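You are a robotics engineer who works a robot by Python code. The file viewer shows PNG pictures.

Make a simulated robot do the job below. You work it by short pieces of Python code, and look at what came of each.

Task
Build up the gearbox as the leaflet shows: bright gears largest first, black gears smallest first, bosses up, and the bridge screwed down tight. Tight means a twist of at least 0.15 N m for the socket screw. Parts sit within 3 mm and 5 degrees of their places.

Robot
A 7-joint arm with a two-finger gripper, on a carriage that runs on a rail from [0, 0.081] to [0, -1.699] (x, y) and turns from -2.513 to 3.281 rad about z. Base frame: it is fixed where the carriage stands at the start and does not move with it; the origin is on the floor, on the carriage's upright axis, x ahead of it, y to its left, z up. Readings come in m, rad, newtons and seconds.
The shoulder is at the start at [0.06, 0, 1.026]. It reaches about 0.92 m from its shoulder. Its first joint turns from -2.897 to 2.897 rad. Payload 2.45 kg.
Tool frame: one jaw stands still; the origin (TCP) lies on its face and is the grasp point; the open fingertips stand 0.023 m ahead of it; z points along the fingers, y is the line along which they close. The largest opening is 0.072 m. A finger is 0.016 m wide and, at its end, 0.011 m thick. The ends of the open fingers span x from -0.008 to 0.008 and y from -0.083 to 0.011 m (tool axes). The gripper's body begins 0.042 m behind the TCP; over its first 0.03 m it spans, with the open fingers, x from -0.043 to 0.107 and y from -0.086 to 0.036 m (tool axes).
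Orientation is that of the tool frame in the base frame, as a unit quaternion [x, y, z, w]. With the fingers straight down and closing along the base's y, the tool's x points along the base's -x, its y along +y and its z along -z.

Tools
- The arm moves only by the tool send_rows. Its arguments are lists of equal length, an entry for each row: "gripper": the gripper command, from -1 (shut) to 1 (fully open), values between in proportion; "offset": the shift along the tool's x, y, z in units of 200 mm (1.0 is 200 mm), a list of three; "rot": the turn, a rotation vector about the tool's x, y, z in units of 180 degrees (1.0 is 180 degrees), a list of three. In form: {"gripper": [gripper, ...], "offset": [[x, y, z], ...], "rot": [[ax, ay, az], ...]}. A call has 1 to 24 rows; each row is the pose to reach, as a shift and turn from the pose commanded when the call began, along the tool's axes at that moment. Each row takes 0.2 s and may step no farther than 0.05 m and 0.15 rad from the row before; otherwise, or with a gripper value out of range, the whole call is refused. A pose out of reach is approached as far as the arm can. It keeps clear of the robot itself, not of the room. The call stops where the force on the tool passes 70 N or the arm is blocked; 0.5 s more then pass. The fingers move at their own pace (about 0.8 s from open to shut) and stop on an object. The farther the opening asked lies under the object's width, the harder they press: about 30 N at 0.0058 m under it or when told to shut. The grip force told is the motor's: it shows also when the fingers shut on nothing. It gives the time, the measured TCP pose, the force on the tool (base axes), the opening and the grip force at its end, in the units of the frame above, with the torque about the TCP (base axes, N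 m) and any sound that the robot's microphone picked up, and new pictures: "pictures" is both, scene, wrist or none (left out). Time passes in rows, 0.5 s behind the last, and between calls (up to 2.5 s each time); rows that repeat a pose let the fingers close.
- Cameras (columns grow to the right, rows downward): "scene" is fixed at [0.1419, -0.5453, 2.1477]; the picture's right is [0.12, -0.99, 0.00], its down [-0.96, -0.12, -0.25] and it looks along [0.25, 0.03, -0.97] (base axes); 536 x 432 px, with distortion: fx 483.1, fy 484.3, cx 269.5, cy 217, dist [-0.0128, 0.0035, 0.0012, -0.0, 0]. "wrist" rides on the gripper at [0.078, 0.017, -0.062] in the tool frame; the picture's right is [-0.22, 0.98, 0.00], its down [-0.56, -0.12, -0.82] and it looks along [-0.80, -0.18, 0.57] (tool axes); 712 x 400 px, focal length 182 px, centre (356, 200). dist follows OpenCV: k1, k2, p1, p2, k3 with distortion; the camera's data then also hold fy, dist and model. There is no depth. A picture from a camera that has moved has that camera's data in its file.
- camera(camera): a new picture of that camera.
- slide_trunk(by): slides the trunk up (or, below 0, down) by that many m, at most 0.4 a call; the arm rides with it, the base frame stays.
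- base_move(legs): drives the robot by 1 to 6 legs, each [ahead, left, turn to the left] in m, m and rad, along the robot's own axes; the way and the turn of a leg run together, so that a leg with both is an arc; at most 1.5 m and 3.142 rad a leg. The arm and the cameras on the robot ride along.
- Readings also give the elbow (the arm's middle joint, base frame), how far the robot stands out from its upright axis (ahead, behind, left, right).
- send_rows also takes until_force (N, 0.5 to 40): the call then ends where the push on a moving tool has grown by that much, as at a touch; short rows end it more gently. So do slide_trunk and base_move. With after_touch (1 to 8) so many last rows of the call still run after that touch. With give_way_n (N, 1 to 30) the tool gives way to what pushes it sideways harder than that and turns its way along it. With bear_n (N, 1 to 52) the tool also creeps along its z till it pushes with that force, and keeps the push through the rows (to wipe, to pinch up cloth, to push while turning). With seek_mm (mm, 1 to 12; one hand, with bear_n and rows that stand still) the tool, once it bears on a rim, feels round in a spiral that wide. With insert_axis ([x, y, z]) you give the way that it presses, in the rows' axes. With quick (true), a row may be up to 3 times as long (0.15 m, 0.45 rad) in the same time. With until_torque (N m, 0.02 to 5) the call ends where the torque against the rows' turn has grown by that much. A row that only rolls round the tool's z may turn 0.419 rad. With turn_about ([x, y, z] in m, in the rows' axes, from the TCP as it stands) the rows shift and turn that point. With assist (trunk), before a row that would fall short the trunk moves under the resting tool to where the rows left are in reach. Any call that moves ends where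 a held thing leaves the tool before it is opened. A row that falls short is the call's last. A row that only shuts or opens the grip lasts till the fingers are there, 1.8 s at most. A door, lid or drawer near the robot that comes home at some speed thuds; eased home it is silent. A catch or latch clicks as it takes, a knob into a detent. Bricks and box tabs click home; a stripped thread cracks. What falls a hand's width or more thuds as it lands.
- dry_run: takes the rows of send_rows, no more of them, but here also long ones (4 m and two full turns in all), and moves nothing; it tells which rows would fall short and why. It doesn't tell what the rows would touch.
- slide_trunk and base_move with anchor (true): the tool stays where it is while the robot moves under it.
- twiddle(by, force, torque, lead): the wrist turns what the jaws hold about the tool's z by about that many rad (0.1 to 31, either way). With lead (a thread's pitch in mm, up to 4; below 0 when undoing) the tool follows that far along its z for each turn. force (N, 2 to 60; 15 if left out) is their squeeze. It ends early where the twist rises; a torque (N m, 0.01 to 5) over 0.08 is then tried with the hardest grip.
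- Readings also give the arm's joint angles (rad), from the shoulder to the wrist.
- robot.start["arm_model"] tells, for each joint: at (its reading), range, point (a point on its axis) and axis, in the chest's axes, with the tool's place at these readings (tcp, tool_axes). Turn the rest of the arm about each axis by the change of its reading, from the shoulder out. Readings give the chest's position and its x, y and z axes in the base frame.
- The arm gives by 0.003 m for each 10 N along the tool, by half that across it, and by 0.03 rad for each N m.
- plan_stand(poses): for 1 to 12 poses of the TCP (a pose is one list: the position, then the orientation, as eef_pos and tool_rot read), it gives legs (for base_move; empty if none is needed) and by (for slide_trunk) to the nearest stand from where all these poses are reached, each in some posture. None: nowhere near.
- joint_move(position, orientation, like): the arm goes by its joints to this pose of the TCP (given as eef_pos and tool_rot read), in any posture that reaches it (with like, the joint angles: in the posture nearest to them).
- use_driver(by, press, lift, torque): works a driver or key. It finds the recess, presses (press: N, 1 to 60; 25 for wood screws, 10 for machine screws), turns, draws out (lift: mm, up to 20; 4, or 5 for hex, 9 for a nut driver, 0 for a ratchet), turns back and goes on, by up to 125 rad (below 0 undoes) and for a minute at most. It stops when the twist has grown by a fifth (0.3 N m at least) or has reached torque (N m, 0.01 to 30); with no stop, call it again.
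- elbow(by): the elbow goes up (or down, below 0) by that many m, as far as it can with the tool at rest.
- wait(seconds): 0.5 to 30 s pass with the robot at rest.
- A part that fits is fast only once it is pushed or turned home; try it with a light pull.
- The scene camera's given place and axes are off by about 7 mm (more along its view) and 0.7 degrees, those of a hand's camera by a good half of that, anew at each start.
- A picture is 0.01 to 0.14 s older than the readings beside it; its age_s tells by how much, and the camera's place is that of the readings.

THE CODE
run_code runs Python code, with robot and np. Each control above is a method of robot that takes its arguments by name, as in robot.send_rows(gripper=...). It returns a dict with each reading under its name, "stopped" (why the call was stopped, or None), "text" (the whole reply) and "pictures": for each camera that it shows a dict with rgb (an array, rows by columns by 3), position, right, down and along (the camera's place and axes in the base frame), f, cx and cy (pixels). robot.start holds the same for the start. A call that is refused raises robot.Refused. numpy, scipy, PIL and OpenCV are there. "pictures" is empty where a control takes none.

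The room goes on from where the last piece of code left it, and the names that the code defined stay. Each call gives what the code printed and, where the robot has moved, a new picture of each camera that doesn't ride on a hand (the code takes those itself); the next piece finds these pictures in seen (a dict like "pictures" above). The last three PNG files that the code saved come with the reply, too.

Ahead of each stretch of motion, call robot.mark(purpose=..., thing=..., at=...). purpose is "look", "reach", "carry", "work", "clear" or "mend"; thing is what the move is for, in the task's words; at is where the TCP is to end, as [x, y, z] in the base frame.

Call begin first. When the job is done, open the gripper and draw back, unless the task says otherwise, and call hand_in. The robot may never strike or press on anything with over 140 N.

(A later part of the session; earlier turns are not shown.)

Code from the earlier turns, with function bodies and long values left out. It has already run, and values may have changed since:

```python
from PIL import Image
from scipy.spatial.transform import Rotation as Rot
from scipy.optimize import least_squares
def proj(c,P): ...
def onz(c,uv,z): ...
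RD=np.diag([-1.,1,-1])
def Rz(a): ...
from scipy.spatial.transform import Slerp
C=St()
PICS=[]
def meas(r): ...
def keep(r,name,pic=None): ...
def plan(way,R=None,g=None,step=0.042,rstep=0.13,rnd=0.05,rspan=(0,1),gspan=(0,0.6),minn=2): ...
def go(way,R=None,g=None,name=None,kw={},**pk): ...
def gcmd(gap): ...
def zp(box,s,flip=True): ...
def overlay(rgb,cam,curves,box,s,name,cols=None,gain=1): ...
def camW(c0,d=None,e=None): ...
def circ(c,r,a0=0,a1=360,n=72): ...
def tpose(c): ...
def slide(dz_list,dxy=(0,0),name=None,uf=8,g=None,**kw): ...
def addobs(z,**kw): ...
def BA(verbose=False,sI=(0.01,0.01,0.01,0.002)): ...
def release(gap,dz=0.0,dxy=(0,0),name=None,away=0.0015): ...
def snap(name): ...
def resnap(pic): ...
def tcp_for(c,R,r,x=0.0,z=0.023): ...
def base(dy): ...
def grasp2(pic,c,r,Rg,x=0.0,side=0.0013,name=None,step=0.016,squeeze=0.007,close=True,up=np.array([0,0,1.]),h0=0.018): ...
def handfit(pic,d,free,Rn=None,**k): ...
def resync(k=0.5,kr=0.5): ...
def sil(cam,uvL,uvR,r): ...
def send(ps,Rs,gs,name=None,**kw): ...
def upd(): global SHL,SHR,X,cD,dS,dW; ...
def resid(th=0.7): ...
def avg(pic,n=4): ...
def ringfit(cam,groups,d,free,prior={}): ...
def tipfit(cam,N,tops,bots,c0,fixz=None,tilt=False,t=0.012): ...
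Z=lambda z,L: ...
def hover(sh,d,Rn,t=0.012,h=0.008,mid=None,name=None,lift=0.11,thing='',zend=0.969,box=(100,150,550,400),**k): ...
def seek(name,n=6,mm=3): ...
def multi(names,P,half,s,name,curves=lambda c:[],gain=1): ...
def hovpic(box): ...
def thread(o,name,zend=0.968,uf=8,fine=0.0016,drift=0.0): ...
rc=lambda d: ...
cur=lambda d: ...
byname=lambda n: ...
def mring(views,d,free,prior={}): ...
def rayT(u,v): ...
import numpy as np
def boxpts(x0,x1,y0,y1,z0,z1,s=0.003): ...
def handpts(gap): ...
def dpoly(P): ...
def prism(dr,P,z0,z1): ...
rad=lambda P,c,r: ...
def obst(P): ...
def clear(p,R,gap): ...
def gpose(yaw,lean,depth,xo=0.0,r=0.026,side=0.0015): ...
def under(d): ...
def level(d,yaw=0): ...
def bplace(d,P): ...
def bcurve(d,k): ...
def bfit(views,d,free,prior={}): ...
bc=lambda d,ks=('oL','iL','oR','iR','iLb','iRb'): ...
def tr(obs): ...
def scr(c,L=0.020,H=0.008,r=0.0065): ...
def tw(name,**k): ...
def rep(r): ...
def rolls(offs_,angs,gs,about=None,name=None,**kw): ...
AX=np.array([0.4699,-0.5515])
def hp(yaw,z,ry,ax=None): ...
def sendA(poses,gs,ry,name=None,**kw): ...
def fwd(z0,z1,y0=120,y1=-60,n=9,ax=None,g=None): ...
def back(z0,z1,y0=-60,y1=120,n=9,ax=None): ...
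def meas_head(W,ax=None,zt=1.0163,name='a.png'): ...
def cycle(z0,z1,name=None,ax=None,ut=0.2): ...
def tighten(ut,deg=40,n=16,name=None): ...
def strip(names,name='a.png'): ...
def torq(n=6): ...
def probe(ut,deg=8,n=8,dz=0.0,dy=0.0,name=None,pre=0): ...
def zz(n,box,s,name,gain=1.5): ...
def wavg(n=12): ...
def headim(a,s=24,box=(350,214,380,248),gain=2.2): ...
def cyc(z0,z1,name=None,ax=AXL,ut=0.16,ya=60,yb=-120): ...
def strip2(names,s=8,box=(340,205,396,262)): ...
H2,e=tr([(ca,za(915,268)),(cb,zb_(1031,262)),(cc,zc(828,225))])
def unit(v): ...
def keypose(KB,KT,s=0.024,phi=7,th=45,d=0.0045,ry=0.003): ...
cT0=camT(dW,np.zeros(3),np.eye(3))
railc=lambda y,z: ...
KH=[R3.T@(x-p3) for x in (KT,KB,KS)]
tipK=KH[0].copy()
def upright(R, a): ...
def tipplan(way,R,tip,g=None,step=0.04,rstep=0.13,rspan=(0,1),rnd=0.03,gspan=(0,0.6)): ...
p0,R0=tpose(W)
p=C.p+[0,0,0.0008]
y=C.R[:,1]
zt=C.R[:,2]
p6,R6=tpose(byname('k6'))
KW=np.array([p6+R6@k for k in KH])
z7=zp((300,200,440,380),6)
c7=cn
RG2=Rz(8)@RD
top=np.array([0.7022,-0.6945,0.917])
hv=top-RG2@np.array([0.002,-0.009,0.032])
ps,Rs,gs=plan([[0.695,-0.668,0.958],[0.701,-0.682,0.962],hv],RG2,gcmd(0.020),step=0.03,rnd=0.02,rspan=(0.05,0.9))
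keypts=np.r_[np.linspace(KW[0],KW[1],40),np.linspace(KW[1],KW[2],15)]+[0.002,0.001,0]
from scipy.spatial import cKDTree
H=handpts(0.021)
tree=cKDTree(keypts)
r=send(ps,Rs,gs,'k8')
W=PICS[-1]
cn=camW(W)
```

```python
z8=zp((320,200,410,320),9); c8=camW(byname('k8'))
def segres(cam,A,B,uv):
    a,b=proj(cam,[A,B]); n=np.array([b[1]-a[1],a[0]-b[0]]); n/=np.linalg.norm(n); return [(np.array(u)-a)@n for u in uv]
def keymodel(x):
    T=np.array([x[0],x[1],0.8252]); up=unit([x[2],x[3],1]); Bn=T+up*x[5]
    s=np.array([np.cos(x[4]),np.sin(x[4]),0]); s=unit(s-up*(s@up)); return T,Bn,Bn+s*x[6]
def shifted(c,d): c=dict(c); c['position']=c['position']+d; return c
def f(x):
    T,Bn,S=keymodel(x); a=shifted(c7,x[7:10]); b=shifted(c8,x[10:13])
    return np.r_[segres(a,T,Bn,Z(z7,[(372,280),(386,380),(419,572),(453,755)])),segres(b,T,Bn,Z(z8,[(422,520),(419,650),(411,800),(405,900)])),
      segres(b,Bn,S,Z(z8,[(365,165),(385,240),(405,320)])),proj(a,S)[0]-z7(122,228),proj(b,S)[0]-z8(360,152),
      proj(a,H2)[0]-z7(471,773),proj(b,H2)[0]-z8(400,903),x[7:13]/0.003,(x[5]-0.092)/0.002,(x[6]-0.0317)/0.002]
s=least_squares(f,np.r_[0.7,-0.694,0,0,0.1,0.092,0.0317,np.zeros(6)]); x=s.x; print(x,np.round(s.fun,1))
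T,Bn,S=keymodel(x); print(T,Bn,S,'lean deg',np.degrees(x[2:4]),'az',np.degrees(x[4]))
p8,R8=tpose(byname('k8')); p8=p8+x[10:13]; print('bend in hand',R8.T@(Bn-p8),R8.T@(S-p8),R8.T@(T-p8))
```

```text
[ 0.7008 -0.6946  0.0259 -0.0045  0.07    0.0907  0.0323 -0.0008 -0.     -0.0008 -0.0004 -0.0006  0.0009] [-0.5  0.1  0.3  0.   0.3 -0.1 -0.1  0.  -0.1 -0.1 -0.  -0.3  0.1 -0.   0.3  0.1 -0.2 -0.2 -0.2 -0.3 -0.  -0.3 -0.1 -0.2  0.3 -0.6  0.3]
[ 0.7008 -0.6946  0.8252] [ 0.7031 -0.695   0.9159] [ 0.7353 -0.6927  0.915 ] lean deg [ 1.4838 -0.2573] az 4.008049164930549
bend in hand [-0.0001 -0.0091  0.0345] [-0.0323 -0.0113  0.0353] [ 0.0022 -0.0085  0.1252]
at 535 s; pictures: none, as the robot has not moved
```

```python
zt=unit(T-Bn); xt=unit(Bn-S); xt=unit(xt-zt*(xt@zt)); RG2=np.c_[xt,np.cross(zt,xt),zt]
bias=C.p-p8; print(bias)
tgt=Bn-RG2@np.array([0.002,-0.0058,-0.016])+bias*0.7
mid=tgt-zt*0.036+RG2[:,1]*0.002
r=go([mid,tgt],RG2,gcmd(0.016),'k9',step=0.014,rnd=0.012,rspan=(0,0.35),gspan=(0.3,1),kw=dict())
W=PICS[-1]; avg(W,6); cn=camW(W)
overlay(W['rgb'],cn,[np.array([T,Bn,S]),circ(H2,0.0045),circ(H2,0.0085)],(320,140,410,310),6,'a.png',gain=1.6)
p9,R9=tpose(W); print([R9.T@(k-p9) for k in (T,Bn,S)])
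```

```text
[ 0.0011  0.0007 -0.0014]
k9 stop None pos [ 0.7044 -0.6893  0.8983] err mm [-0.7 -0.8 -0.6] rot err deg [ 0.02  0.25 -0.11] F [-0.4, 0.4, 0.4] T [0.01, -0.02, 0.01] gap 0.0156 grip 0.1 q [-0.098, 0.979, -0.161, 1.168, -0.173, 1.22, -0.478] []
[array([ 0.0022, -0.0061,  0.0735]), array([ 0.0024, -0.0059, -0.0172]), array([-0.0299, -0.0059, -0.0173])]
at 536 s; pictures: scene, a.png
```

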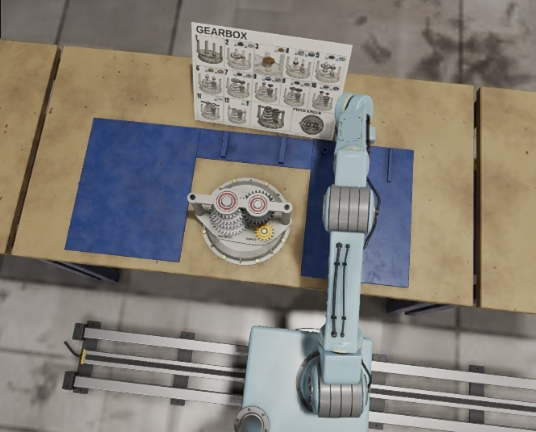

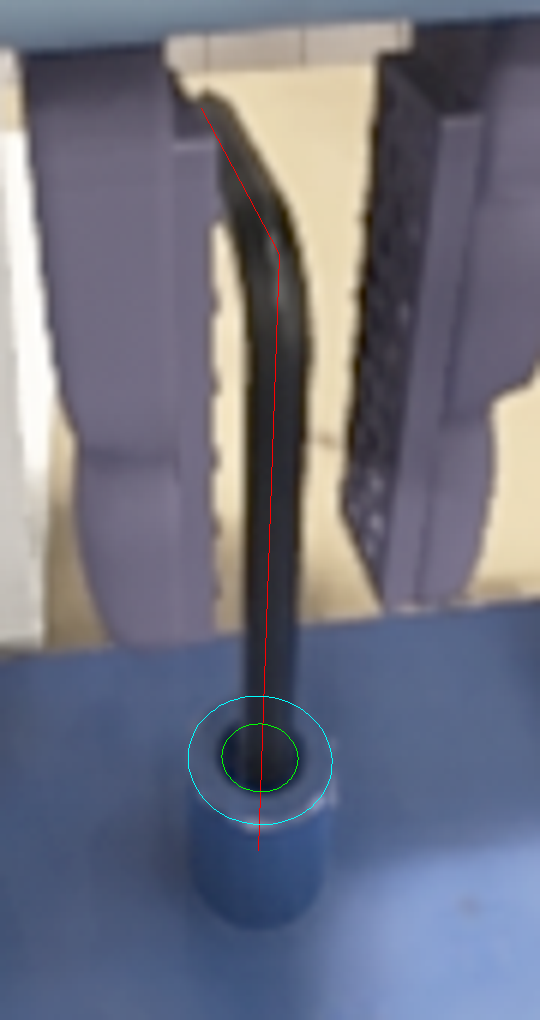

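```python
p=C.p.copy(); t=p-C.R[:,1]*0.0029
r=send([p+(t-p)*0.6,t,t],[C.R]*3,[C.g,C.g,-1],'k10')
W=PICS[-1]; avg(W,6); cn=camW(W)
KG=np.array([[0.0022,-0.003,0.0735],[0.0024,-0.003,-0.0172],[-0.0299,-0.003,-0.0173]])
overlay(W['rgb'],cT0,[KG],(320,140,410,310),6,'a.png',gain=1.6)
```

```text
k10 stop None pos [ 0.7048 -0.6917  0.8991] err mm [-0.5 -0.3  0.2] rot err deg [ 0.02  0.25 -0.11] F [-1.3, 0.5, 0.0] T [0.04, 0.01, 0.01] gap 0.0057 grip 29.6 q [-0.094, 0.977, -0.161, 1.171, -0.173, 1.216, -0.482] []
at 537 s; pictures: scene, a.png
```

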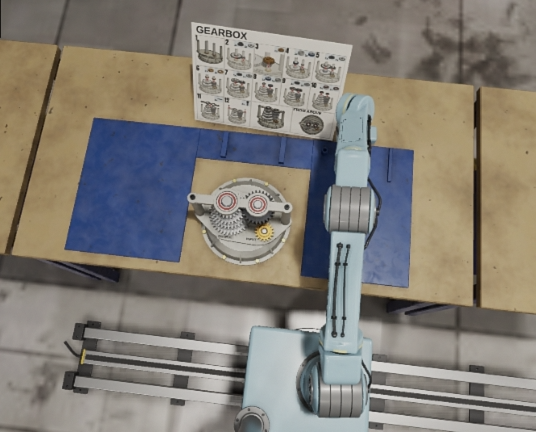

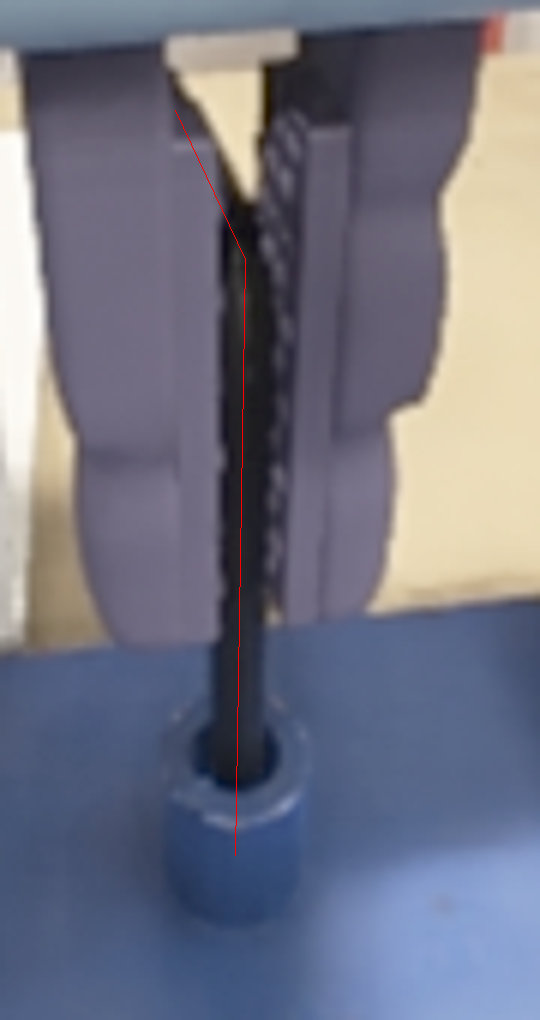

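```python
POSE_G=(C.p.copy(),C.R.copy())
tipG=np.array([0.0022,-0.003,0.0738])
R=Rz(-16)@RD; tp=np.array([AX[0],AX[1],1.0165]); t0=C.p+C.R@tipG; print(t0)
robot.mark(purpose='carry',thing='hex key to the socket screw (right post)',at=list(np.round(tp-R@tipG,4)))
up=-C.R[:,2]
ps=[C.p+up*d for d in (0.005,0.014,0.028)]
keepp=C.p.copy(); C.p=ps[-1]
p2,R2,g2=tipplan([t0+up*0.08,[0.60,-0.63,1.03],[0.485,-0.558,1.05],tp],R,tipG,rspan=(0.1,0.85),rnd=0.05); C.p=keepp
ps+=p2; Rs=[C.R]*3+R2; print(len(ps))
r=send(ps,Rs,[-1]*len(ps),'k11'); print(r['text'])
W=PICS[-1]; avg(W,10); cn=camW(W); p0,R0=tpose(W)
KG=np.array([tipG,[0.0024,-0.003,-0.0172]])
overlay(W['rgb'],cn,[p0+KG@R0.T,circ(p0+R0@tipG,0.0032),circ([*AX,1.0095],0.0065),circ([*AX,1.0095],0.0033)],(335,245,385,305),16,'a.png',gain=2.0)
overlay(W['rgb'],cn,[],(335,245,385,305),16,'b.png',gain=2.0)
```

```text
[ 0.7014 -0.6942  0.8251]
14
k11 stop None pos [ 0.4716 -0.5488  1.0914] err mm [-1.2  0.4  1.1] rot err deg [ 0.23 -0.03 -0.1 ] F [-0.3, 0.0, -1.6] T [0.0, 0.01, 0.02] gap 0.0057 grip 29.3 q [-0.553, 0.276, -0.243, 1.847, -0.251, 1.208, 0.232] []
time_s: 540.7
eef_pos: [0.4716, -0.5488, 1.0914]
tool_rot: [0.14, 0.99, 0.002, 0.0]
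contact_force: [-0.3, 0.0, -1.6]
torque: [0.0, 0.01, 0.02]
finger_gap: 0.0057
grip_force: 29.3
joint angles: [-0.553, 0.276, -0.243, 1.847, -0.251, 1.208, 0.232]
elbow: [0.1874, -0.6359, 1.4097]
joints allow a turn about the tool's z of: [4.712, -3.491]
trunk travel left (down, up): [-0.509, 0.081]
robot x, y, heading: [-0.0028, -0.7034, 0.002]
stands out: [0.528, 0.228, 0.997, 1.204]
chest position: [-0.001, -0.706, 1.0269]
chest axes: [[1.0, 0.005, 0.0], [-0.005, 1.0, 0.0], [0.0, 0.0, 1.0]]
at 541 s; pictures: scene, a.png, b.png
```

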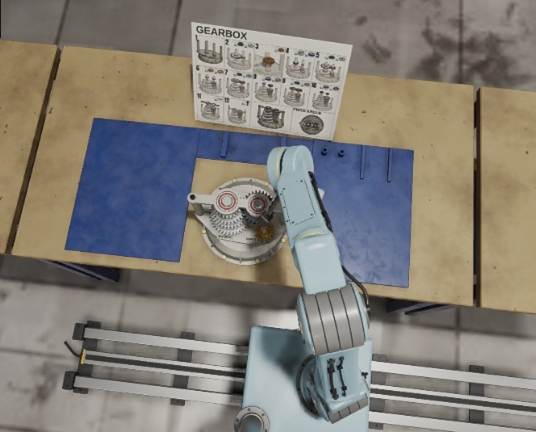

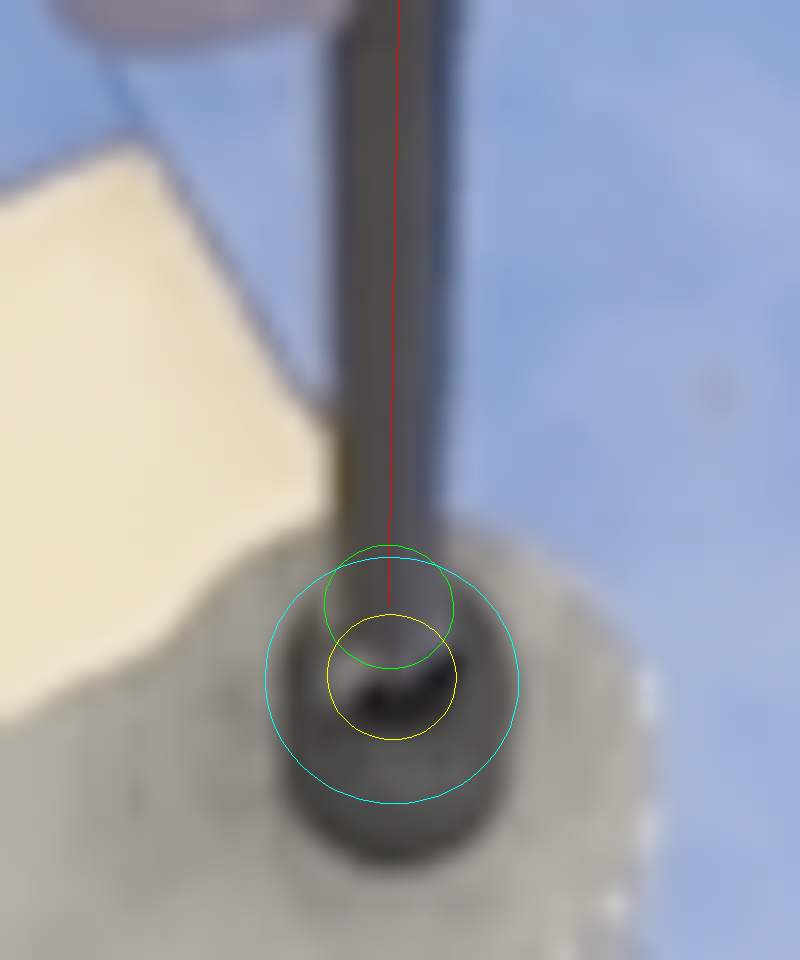

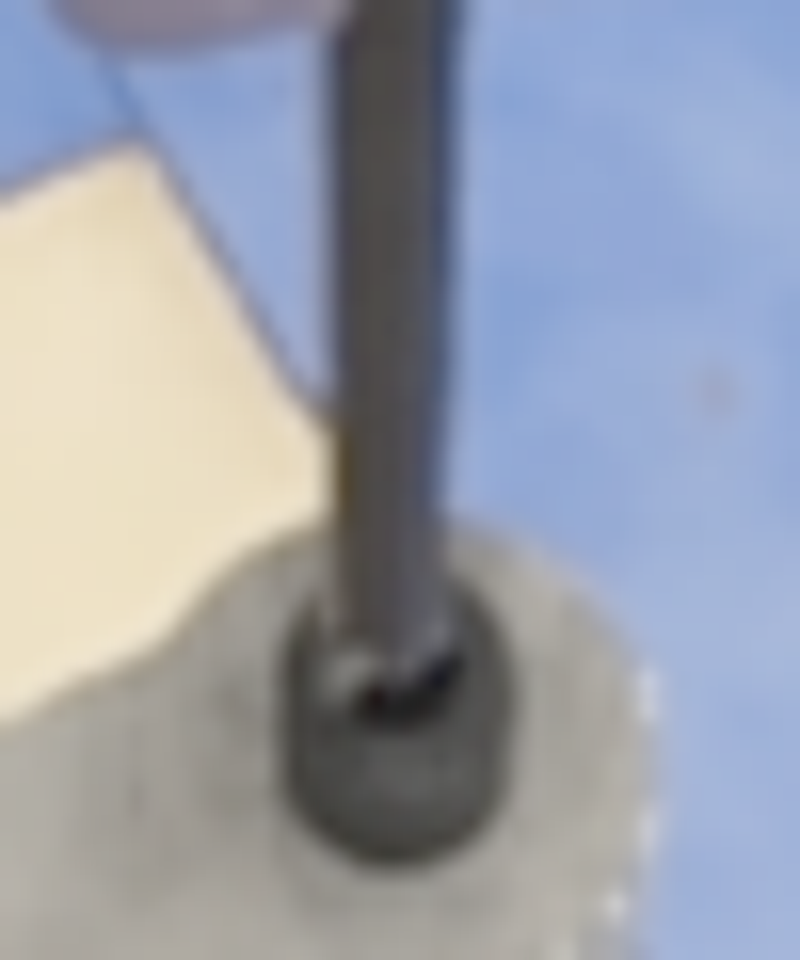

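```python
robot.mark(purpose='work',thing='socket screw (right post), with the hex key',at=[0.4728,-0.5492,1.079])
r=robot.use_driver(by=6.3,press=10,lift=5,torque=0.3); print(r['text'])
C.last=r; C.p,C.R=meas(r)
rr=robot.camera(camera='wrist'); r2=dict(r); r2['pictures']=rr['pictures']; keep(r2,'k12'); W=PICS[-1]; avg(W,8)
cn=camW(W); p0,R0=tpose(W); print('tip',p0+R0@tipG, Rot.from_matrix(R0@RD.T).as_rotvec(degrees=True))
overlay(W['rgb'],cn,[p0+KG@R0.T,circ(p0+R0@tipG,0.0032),circ([*AX,1.0095],0.0065)],(320,140,410,310),6,'a.png',gain=2.0)
```

```text
time_s: 600.5
eef_pos: [0.4696, -0.5508, 1.0852]
tool_rot: [0.999, 0.04, -0.016, 0.021]
contact_force: [-0.8, -1.4, 0.9]
torque: [-0.09, 0.02, -0.02]
finger_gap: 0.0066
grip_force: 29.3
joint angles: [-1.309, 0.808, -1.545, 1.843, 0.283, 1.642, 2.143]
elbow: [0.1695, -0.4308, 1.3055]
trunk travel left (down, up): [-0.509, 0.081]
robot x, y, heading: [-0.0027, -0.7034, 0.002]
stands out: [0.582, 0.228, 0.997, 1.204]
chest position: [-0.0009, -0.7058, 1.0264]
chest axes: [[1.0, 0.005, -0.0002], [-0.005, 1.0, -0.0002], [0.0002, 0.0002, 1.0]]
turned: 4.712
stopped: the grip bears no more twist
tip [ 0.4691 -0.5509  1.0111] [  -2.8272   -3.774  -175.3341]
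at 601 s; pictures: scene, a.png
```

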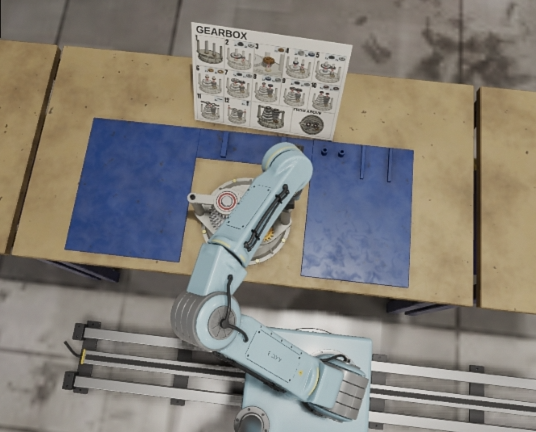

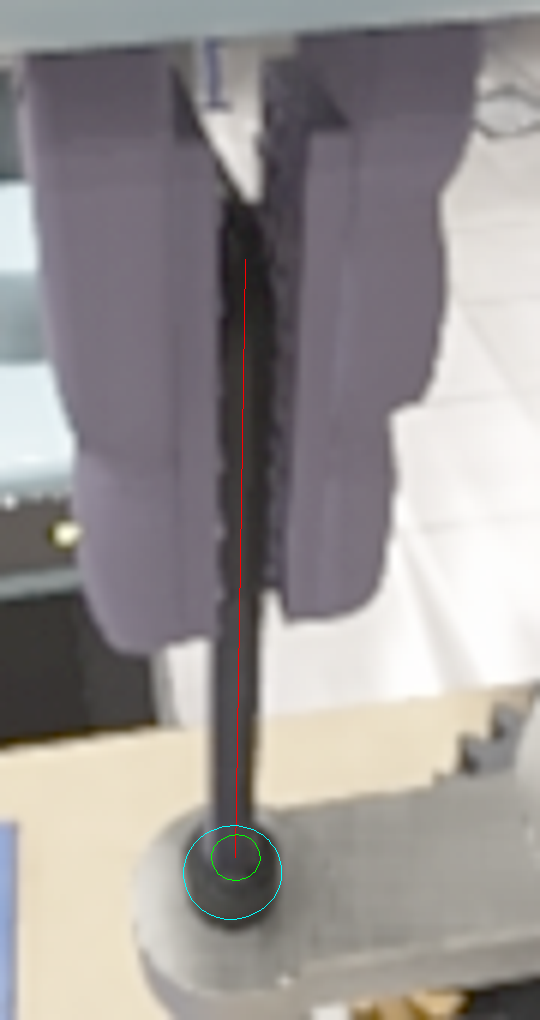

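```python
W=byname('k12'); avg(W,8); cn=camW(W); p0,R0=tpose(W)
overlay(W['rgb'],cn,[],(335,245,385,305),16,'b.png',gain=2.0)
ims=[]
for n in ('k11','k12'):
    overlay(byname(n)['rgb'],cT0,[np.array([[0.0022,-0.003,0.0738],[0.0024,-0.003,-0.0172],[-0.0299,-0.003,-0.0173]])],(335,140,385,200),14,'/tmp/t.png',gain=2.0); ims.append(Image.open('/tmp/t.png').copy())
im=Image.new('RGB',(1400,840)); im.paste(ims[0],(0,0)); im.paste(ims[1],(700,0)); im.save('a.png')
print(R0[:,2], {k:v for k,v in r.items() if k not in('pictures','text')})
```

```text
[-0.0304 -0.0442 -0.9986] {'stopped': 'the grip bears no more twist', 'time_s': 600.5, 'eef_pos': [0.4696, -0.5508, 1.0852], 'tool_rot': [0.999, 0.04, -0.016, 0.021], 'contact_force': [-0.8, -1.4, 0.9], 'torque': [-0.09, 0.02, -0.02], 'finger_gap': 0.0066, 'grip_force': 29.3, 'joint angles': [-1.309, 0.808, -1.545, 1.843, 0.283, 1.642, 2.143], 'elbow': [0.1695, -0.4308, 1.3055], 'trunk travel left (down, up)': [-0.509, 0.081], 'robot x, y, heading': [-0.0027, -0.7034, 0.002], 'stands out': [0.582, 0.228, 0.997, 1.204], 'chest position': [-0.0009, -0.7058, 1.0264], 'chest axes': [[1.0, 0.005, -0.0002], [-0.005, 1.0, -0.0002], [0.0002, 0.0002, 1.0]], 'turned': 4.712}
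at 601 s; pictures: b.png, t.png, a.png
```

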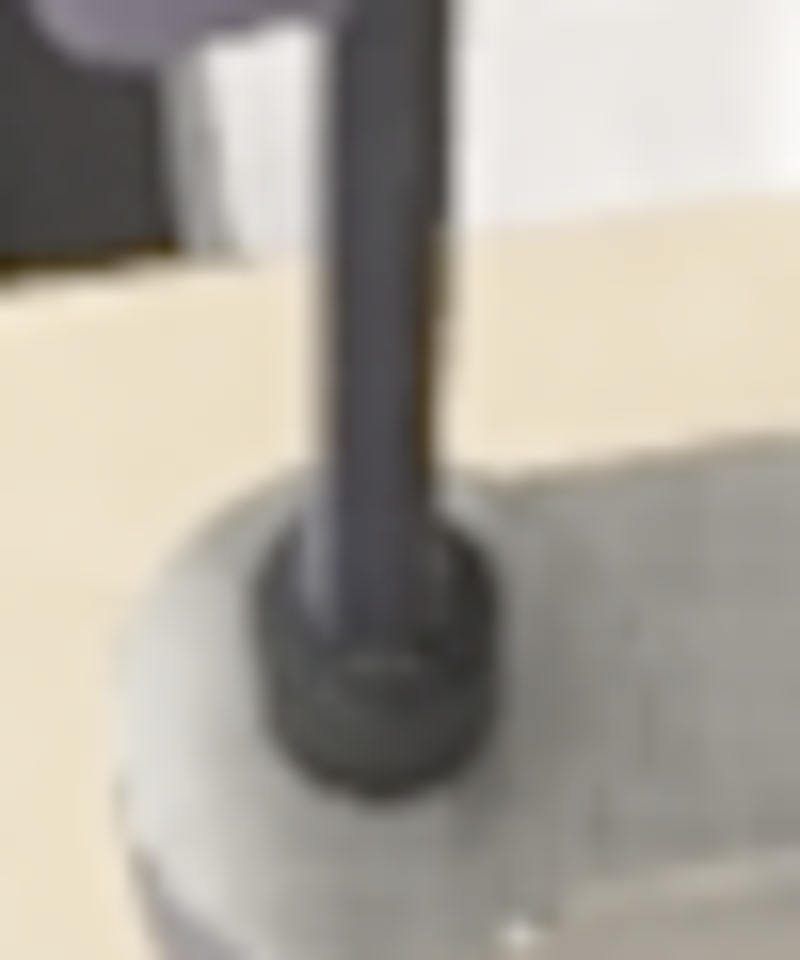

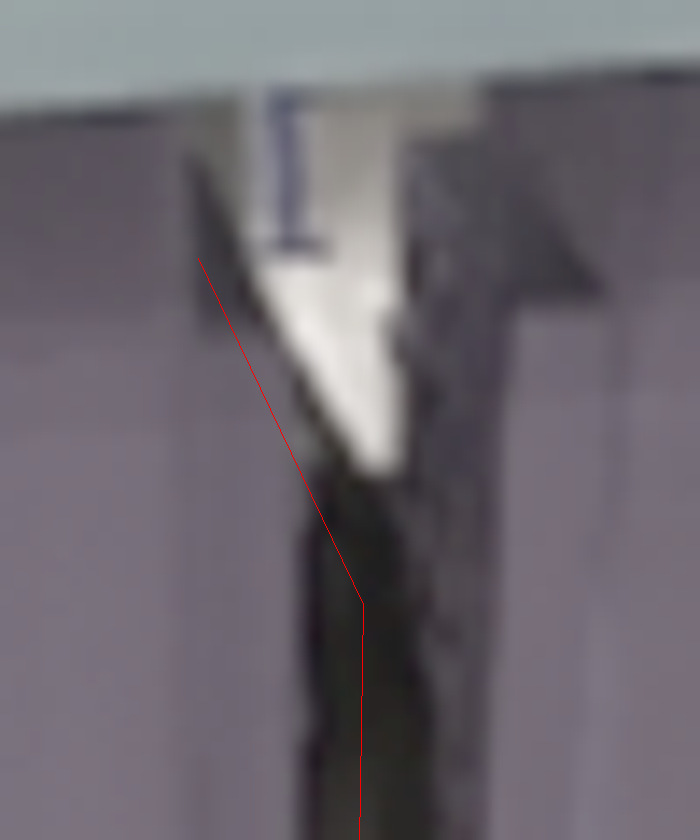

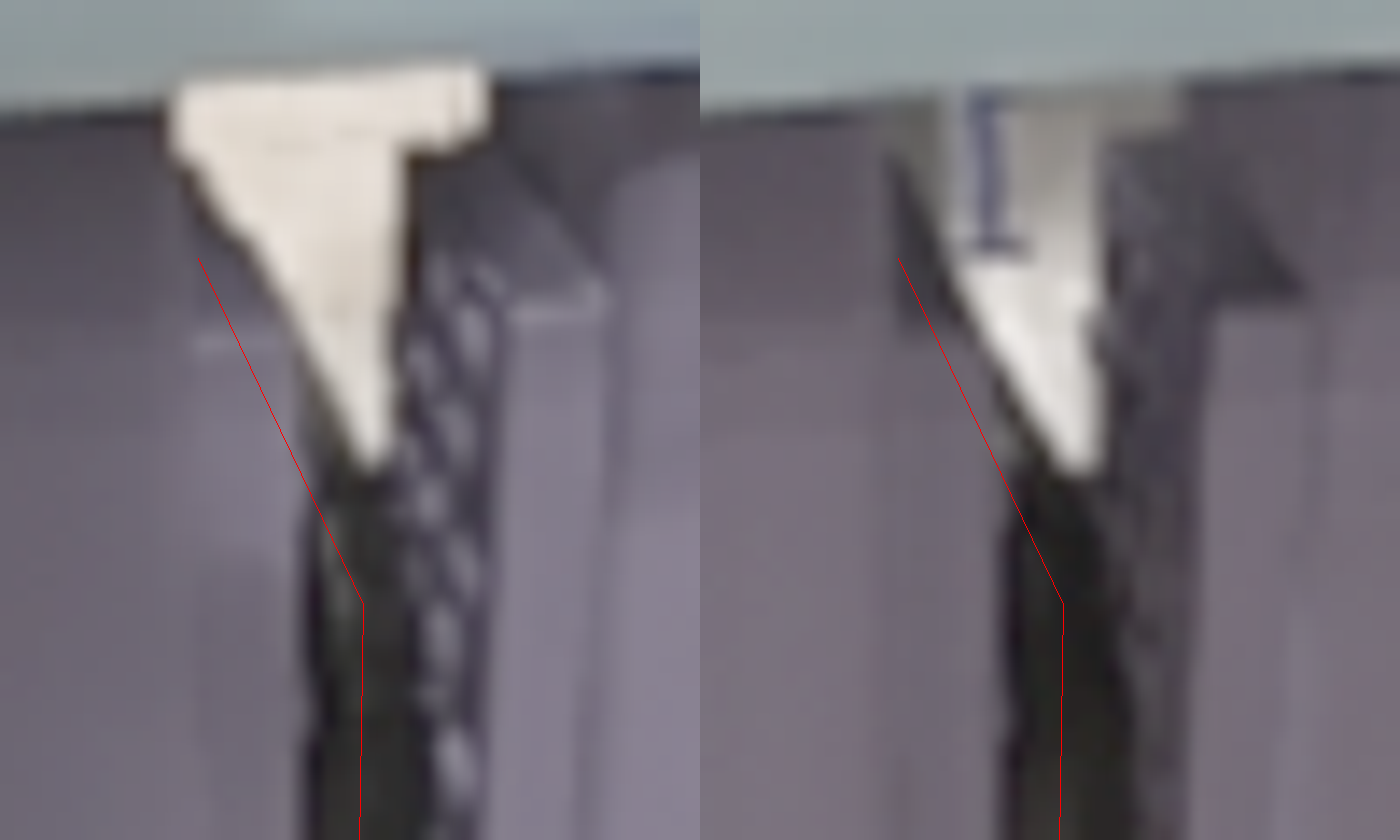

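```python
Ru=upright(C.R,np.array([0,0,1.])); t0=C.p+C.R@tipG
sl=Slerp([0,1],Rot.from_matrix([C.R,Ru]))
d0=np.array([-0.0002,-0.0005,0])
Rs=[sl(u).as_matrix() for u in (0.3,0.7,1,1,1,1,1,1)]
ts=[t0+d0*min(1,k/2)-[0,0,dz] for k,dz in enumerate((0,0,0.0005,0.002,0.0035,0.005,0.0065,0.008))]
r=send([t-R@tipG for t,R in zip(ts,Rs)],Rs,[-1]*len(Rs),'k13',until_force=6)
W=PICS[-1]; avg(W,8); cn=camW(W); p0,R0=tpose(W); print('tip',p0+R0@tipG)
overlay(W['rgb'],cn,[circ(p0+R0@tipG,0.0032),circ([*AX,1.0107],0.0065)],(335,245,385,305),16,'a.png',gain=2.0)
```

```text
k13 stop stopped in row 8: the force on the tool changed by as much as was asked; the commanded pose now lies on the row's line, as far along as the tool got pos [ 0.4688 -0.5544  1.081 ] err mm [1.6 0.1 3.9] rot err deg [0.22 0.12 0.11] F [0.8, 0.1, -0.4] T [0.02, -0.01, 0.04] gap 0.0061 grip 29.2 q [-1.314, 0.791, -1.553, 1.883, 0.342, 1.602, 2.121] ["stopped in row 8: the force on the tool changed by as much as was asked; the commanded pose now lies on the row's line, as far along as the tool got"]
tip [ 0.4698 -0.5512  1.0074]
at 603 s; pictures: scene, a.png
```

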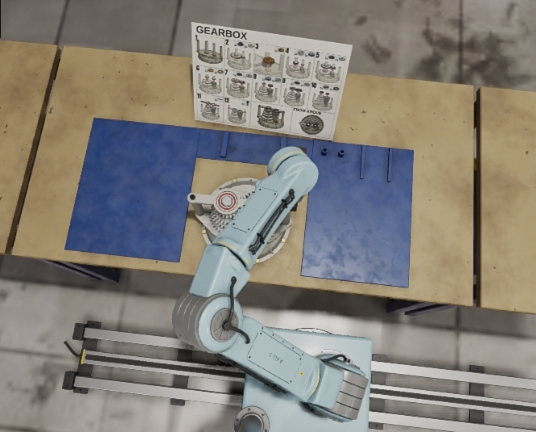

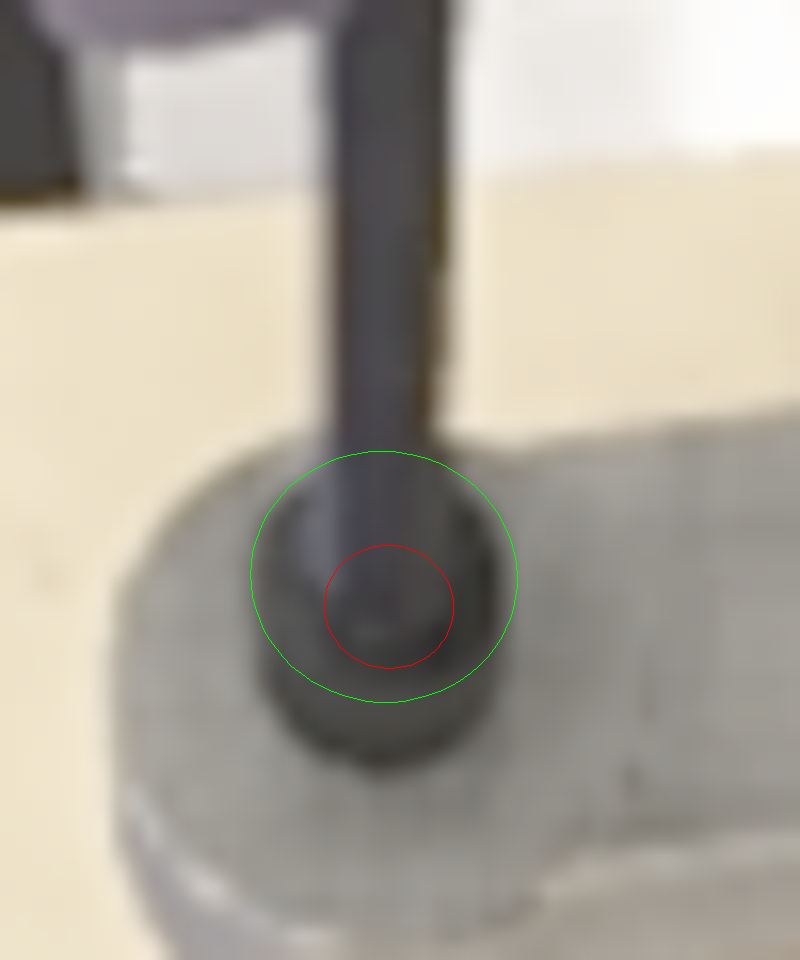

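```python
def keyturn(ut,deg,n,name,dz=0.0015):
    t0=C.p+C.R@tipG; R0=meas(C.last)[1]
    angs=[0]+list(np.linspace(0,deg,n+1)[1:])
    off=[[0,0,dz/0.2]]*len(angs); rot=[[0,0,a/180] for a in angs]
    r=robot.send_rows(gripper=[-1]*len(angs),offset=off,rot=rot,turn_about=[tipG[0],tipG[1],0.0],until_torque=ut,pictures='wrist')
    C.last=r; mp,mR=meas(r); turned=Rot.from_matrix(R0.T@mR).as_rotvec(degrees=True)[2]
    a=turned if r['stopped'] else deg
    Rn=C.R@Rot.from_rotvec([0,0,np.radians(a)]).as_matrix(); C.p=t0+C.R[:,2]*dz-Rn@tipG; C.R=Rn
    keep(r,name); F=np.array(r['contact_force']); Tq=np.array(r['torque'])+np.cross(-mR@tipG,F)
    print(r['stopped'],'| turned',round(turned,1),'torque at tip',np.round(Tq,3),'F',F,'gap',r['finger_gap'],'t',r['time_s'],'pos',mp,'q',r['joint angles'])
    print([l for l in r['text'].split('\n') if not any(l.startswith(k) for k in('time_s','eef_pos','tool_rot','contact_force','finger_gap','grip_force','joint','elbow','trunk','robot x','stands','chest'))])
    return r
r=keyturn(0.22,33,11,'k14')
W=PICS[-1]; avg(W,8)
overlay(W['rgb'],cT0,[np.array([[0.0022,-0.003,0.0738],[0.0024,-0.003,-0.0172],[-0.0299,-0.003,-0.0173]])],(320,140,410,310),6,'a.png',gain=2.0)
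```

```text
stopped in row 4: the torque grew by the amount asked; the commanded pose is now the measured one | turned 3.2 torque at tip [0.084 0.018 0.102] F [ 0.1 -0.6  0.2] gap 0.0063 t 603.7 pos [ 0.4686 -0.5541  1.081 ] q [-1.316, 0.805, -1.566, 1.883, 0.347, 1.62, 2.155]
['torque: [0.04, 0.01, 0.1]', 'stopped in row 4: the torque grew by the amount asked; the commanded pose is now the measured one']
at 604 s; pictures: scene, a.png
```

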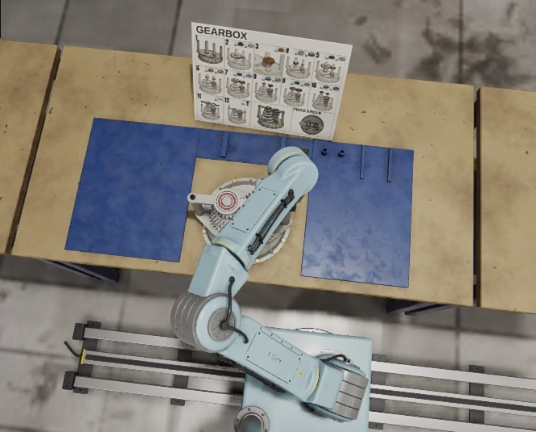

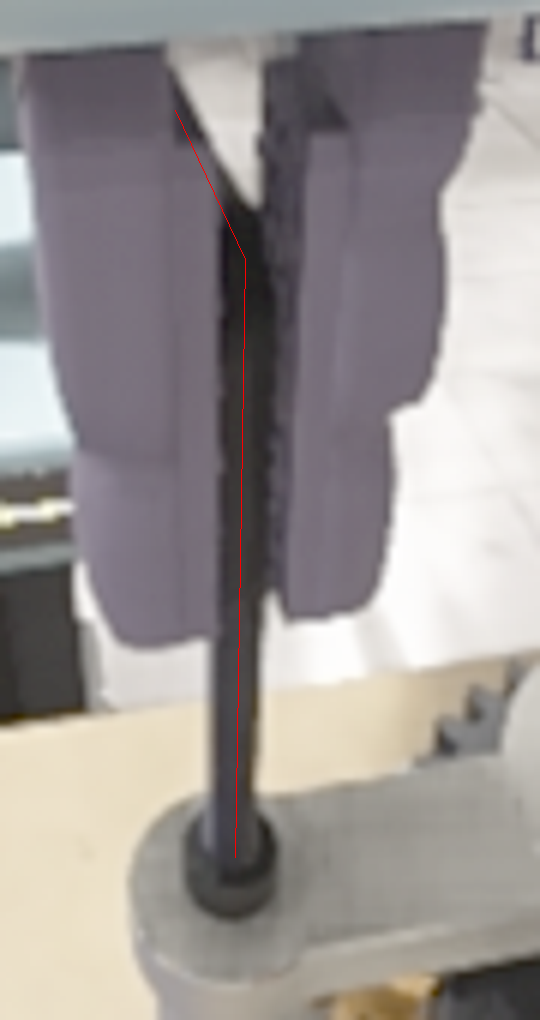

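```python
mp,mR=meas(C.last); C.p,C.R=mp,mR
yaw0=Rot.from_matrix(C.R@RD.T).as_rotvec(degrees=True)[2]; yaw0=yaw0-360 if yaw0>0 else yaw0; print(yaw0)
t0=C.p+C.R@tipG; AX2=np.array([0.4700,-0.3148]); t1=np.array([*AX2,1.0170]); yaw1=74
poses=[(C.p+[0,0,0.004],C.R),(C.p+[0,0,0.012],C.R)]
n=19; v=np.ones(n); v[[0,1,-3,-2,-1]]=[0.45,0.8,0.8,0.5,0.25]; u=np.cumsum(v)/v.sum()
for x in u:
    R=Rz(yaw0+(yaw1-yaw0)*x)@RD; xx=min(1,x*1.03)
    t=t0+(t1-t0)*xx; t[2]=(t0[2]+0.012)*(1-x)+t1[2]*x+0.022*np.sin(np.pi*x)**0.6 if x<0.9999 else t1[2]
    poses.append((t-R@tipG,R))
robot.mark(purpose='carry',thing='hex key to the second socket screw',at=list(np.round(poses[-1][0],4)))
r=sendA(poses,[-1]*len(poses),0.003,'k15',quick=True); print(r['text'].split('joint angles')[1][:200])
W=PICS[-1]; avg(W,12); cn=camW(W); p0,R0=tpose(W); print(p0+R0@tipG)
overlay(W['rgb'],cn,[circ(p0+R0@tipG,0.0032),circ([*AX2,1.0107],0.0065),circ([*AX2,1.0107],0.0033)],(335,245,385,305),16,'a.png',gain=2.0)
overlay(W['rgb'],cn,[],(343,268,375,302),28,'b.png',gain=2.4)
```

```text
-178.5102166226788
t 608.3 pos [ 0.4678 -0.3105  1.0923] err [0.1 1.4 1.5] rot err [ 0.02  0.16 -0.26] tilt [-0.0028  0.0004] F [-0.4, 0.8, 0.2] T [0.03, -0.02, -0.03] gap 0.0062 grip 29.0 q [-0.895, 0.576, -0.218, 1.351, -0.291, 1.459, -1.037] ['elbow: [0.2223, -0.514, 1.345]']
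: [-0.895, 0.576, -0.218, 1.351, -0.291, 1.459, -1.037]
elbow: [0.2223, -0.514, 1.345]
joints allow a turn about the tool's z of: [5.585, -2.269]
trunk travel left (down, up): [-0.51, 0.08]
robot x, y
[ 0.4695 -0.3137  1.018 ]
at 608 s; pictures: scene, a.png, b.png
```

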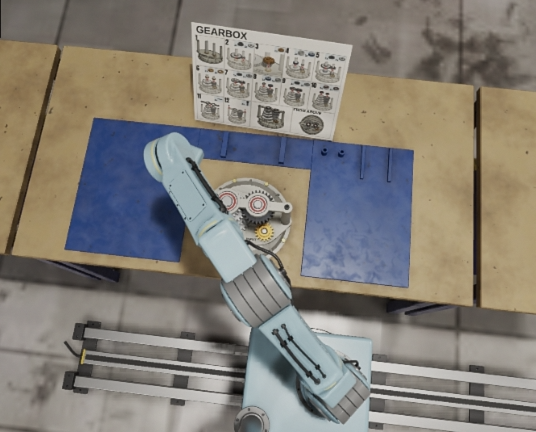

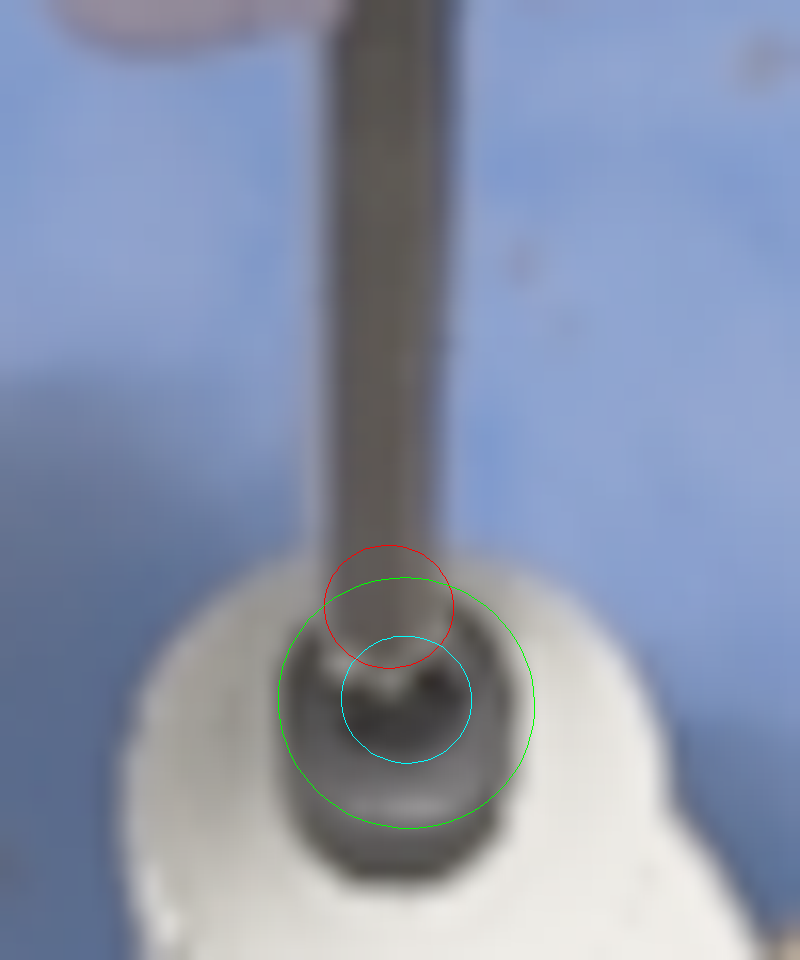

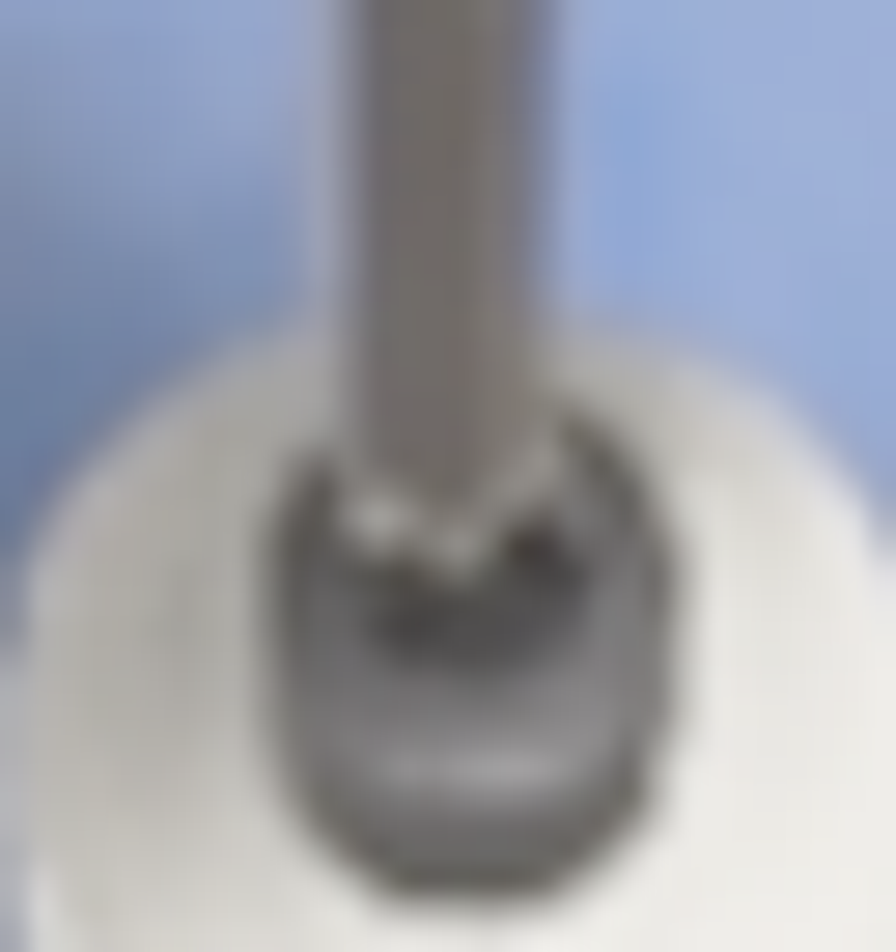

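```python
z=zp((335,245,385,305),16); d=np.diff(onz(cn,[z(384,682),z(398,700)],1.0107),axis=0)[0]; print(d)
r=slide([0.002,0.004,0.0058,0.0073,0.0088,0.0103,0.0118,0.0135],dxy=d[:2],name='k16',uf=5)
W=PICS[-1]; avg(W,10); cn=camW(W); p0,R0=tpose(W); print('tip',p0+R0@tipG)
overlay(W['rgb'],cn,[circ(p0+R0@tipG,0.0032)],(335,245,385,305),16,'a.png',gain=2.0)
```

```text
[ 0.0002 -0.0012  0.    ]
k16 stop stopped in row 6: the force on the tool changed by as much as was asked; the commanded pose now lies on the row's line, as far along as the tool got pos [ 0.4687 -0.3123  1.0869] err mm [0.8 0.7 9.6] rot err deg [ 0.02  0.16 -0.26] F [0.7, 0.1, 0.3] T [0.0, -0.04, 0.0] gap 0.0062 grip 29.4 q [-0.892, 0.576, -0.216, 1.368, -0.283, 1.436, -1.03] ["stopped in row 6: the force on the tool changed by as much as was asked; the commanded pose now lies on the row's line, as far along as the tool got"]
tip [ 0.4702 -0.3154  1.013 ]
at 610 s; pictures: scene, a.png
```

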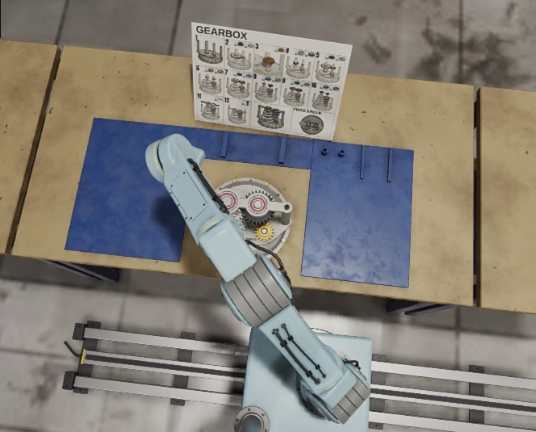

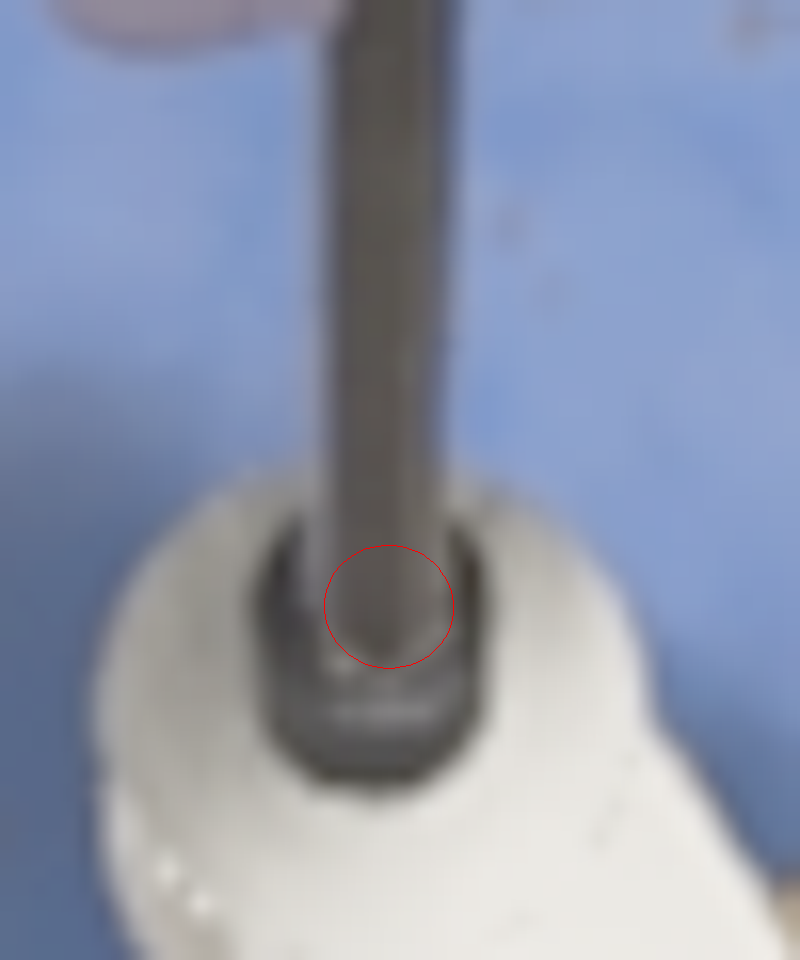

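```python
robot.mark(purpose='work',thing='second socket screw, with the hex key',at=[0.4688,-0.3116,1.080])
d=np.diff(onz(cn,[z(383,620),z(372,608)],1.0107),axis=0)[0]; print(d)
dt=C.R.T@d
def keypress(deg,n,name,dt=np.zeros(3),bear=6,ut=0.22,pre=2):
    R0=meas(C.last)[1]; angs=[0]*pre+list(np.linspace(0,deg,n+1)[1:])
    r=robot.send_rows(gripper=[-1]*len(angs),offset=[[dt[0]/0.2,dt[1]/0.2,0]]*len(angs),rot=[[0,0,a/180] for a in angs],turn_about=[tipG[0],tipG[1],0.0],bear_n=bear,until_torque=ut,pictures='wrist')
    C.last=r; mp,mR=meas(r); C.p,C.R=mp,mR; keep(r,name)
    F=np.array(r['contact_force']); Tq=np.array(r['torque'])+np.cross(-mR@tipG,F)
    print(r['stopped'],'| turned',round(Rot.from_matrix(R0.T@mR).as_rotvec(degrees=True)[2],1),'torque at tip',np.round(Tq,3),'F',F,'gap',r['finger_gap'],'t',r['time_s'],'tip',mp+mR@tipG,'q',r['joint angles'])
    print([l for l in r['text'].split('\n') if not any(l.startswith(k) for k in('time_s','eef_pos','tool_rot','contact_force','finger_gap','grip_force','joint','elbow','trunk','robot x','stands','chest'))])
    return r
r=keypress(66,20,'k17',dt)
W=PICS[-1]; avg(W,10); cn=camW(W); p0,R0=tpose(W)
overlay(W['rgb'],cn,[circ(p0+R0@tipG,0.0032)],(335,245,385,305),16,'a.png',gain=2.0)
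```

```text
[-0.0002  0.0008  0.    ]
None | turned 65.5 torque at tip [ 0.013 -0.102  0.185] F [-2.2 -1.   5.8] gap 0.0064 t 615.8 tip [ 0.4704 -0.3158  1.0079] q [-1.04, 0.621, -0.476, 1.36, -0.133, 1.459, -0.016]
['torque: [-0.08, 0.07, 0.18]']
at 616 s; pictures: scene, a.png
```

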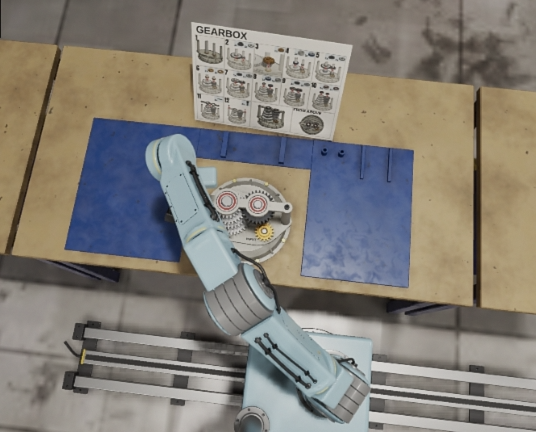

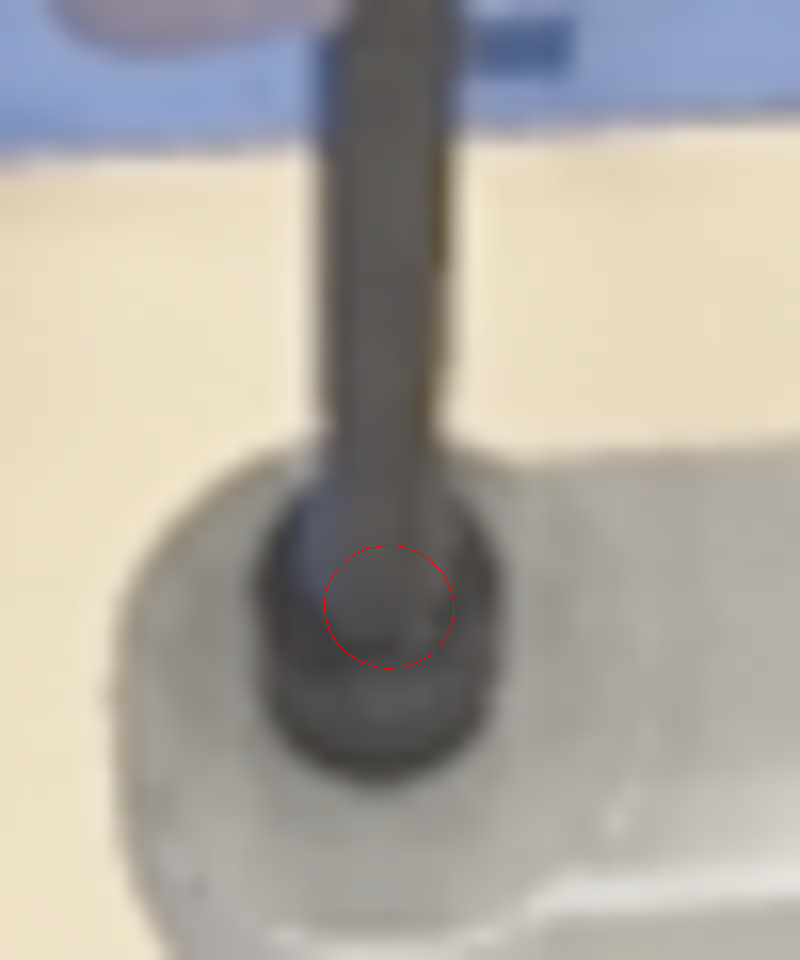

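```python
r=keypress(45,15,'k18',ut=0.11,pre=0)
W=PICS[-1]; avg(W,8)
overlay(W['rgb'],cT0,[np.array([[0.0022,-0.003,0.0738],[0.0024,-0.003,-0.0172],[-0.0299,-0.003,-0.0173]])],(320,140,410,310),6,'a.png',gain=2.0)
```

```text
stopped in row 9: the torque grew by the amount asked; the commanded pose is now the measured one | turned 22.9 torque at tip [-0.129 -0.066  0.134] F [-1.3  0.4  0.1] gap 0.0064 t 619.2 tip [ 0.4713 -0.3146  1.008 ] q [-1.094, 0.635, -0.574, 1.363, -0.079, 1.471, 0.332]
['torque: [-0.1, 0.03, 0.13]', 'stopped in row 9: the torque grew by the amount asked; the commanded pose is now the measured one']
at 619 s; pictures: scene, a.png
```

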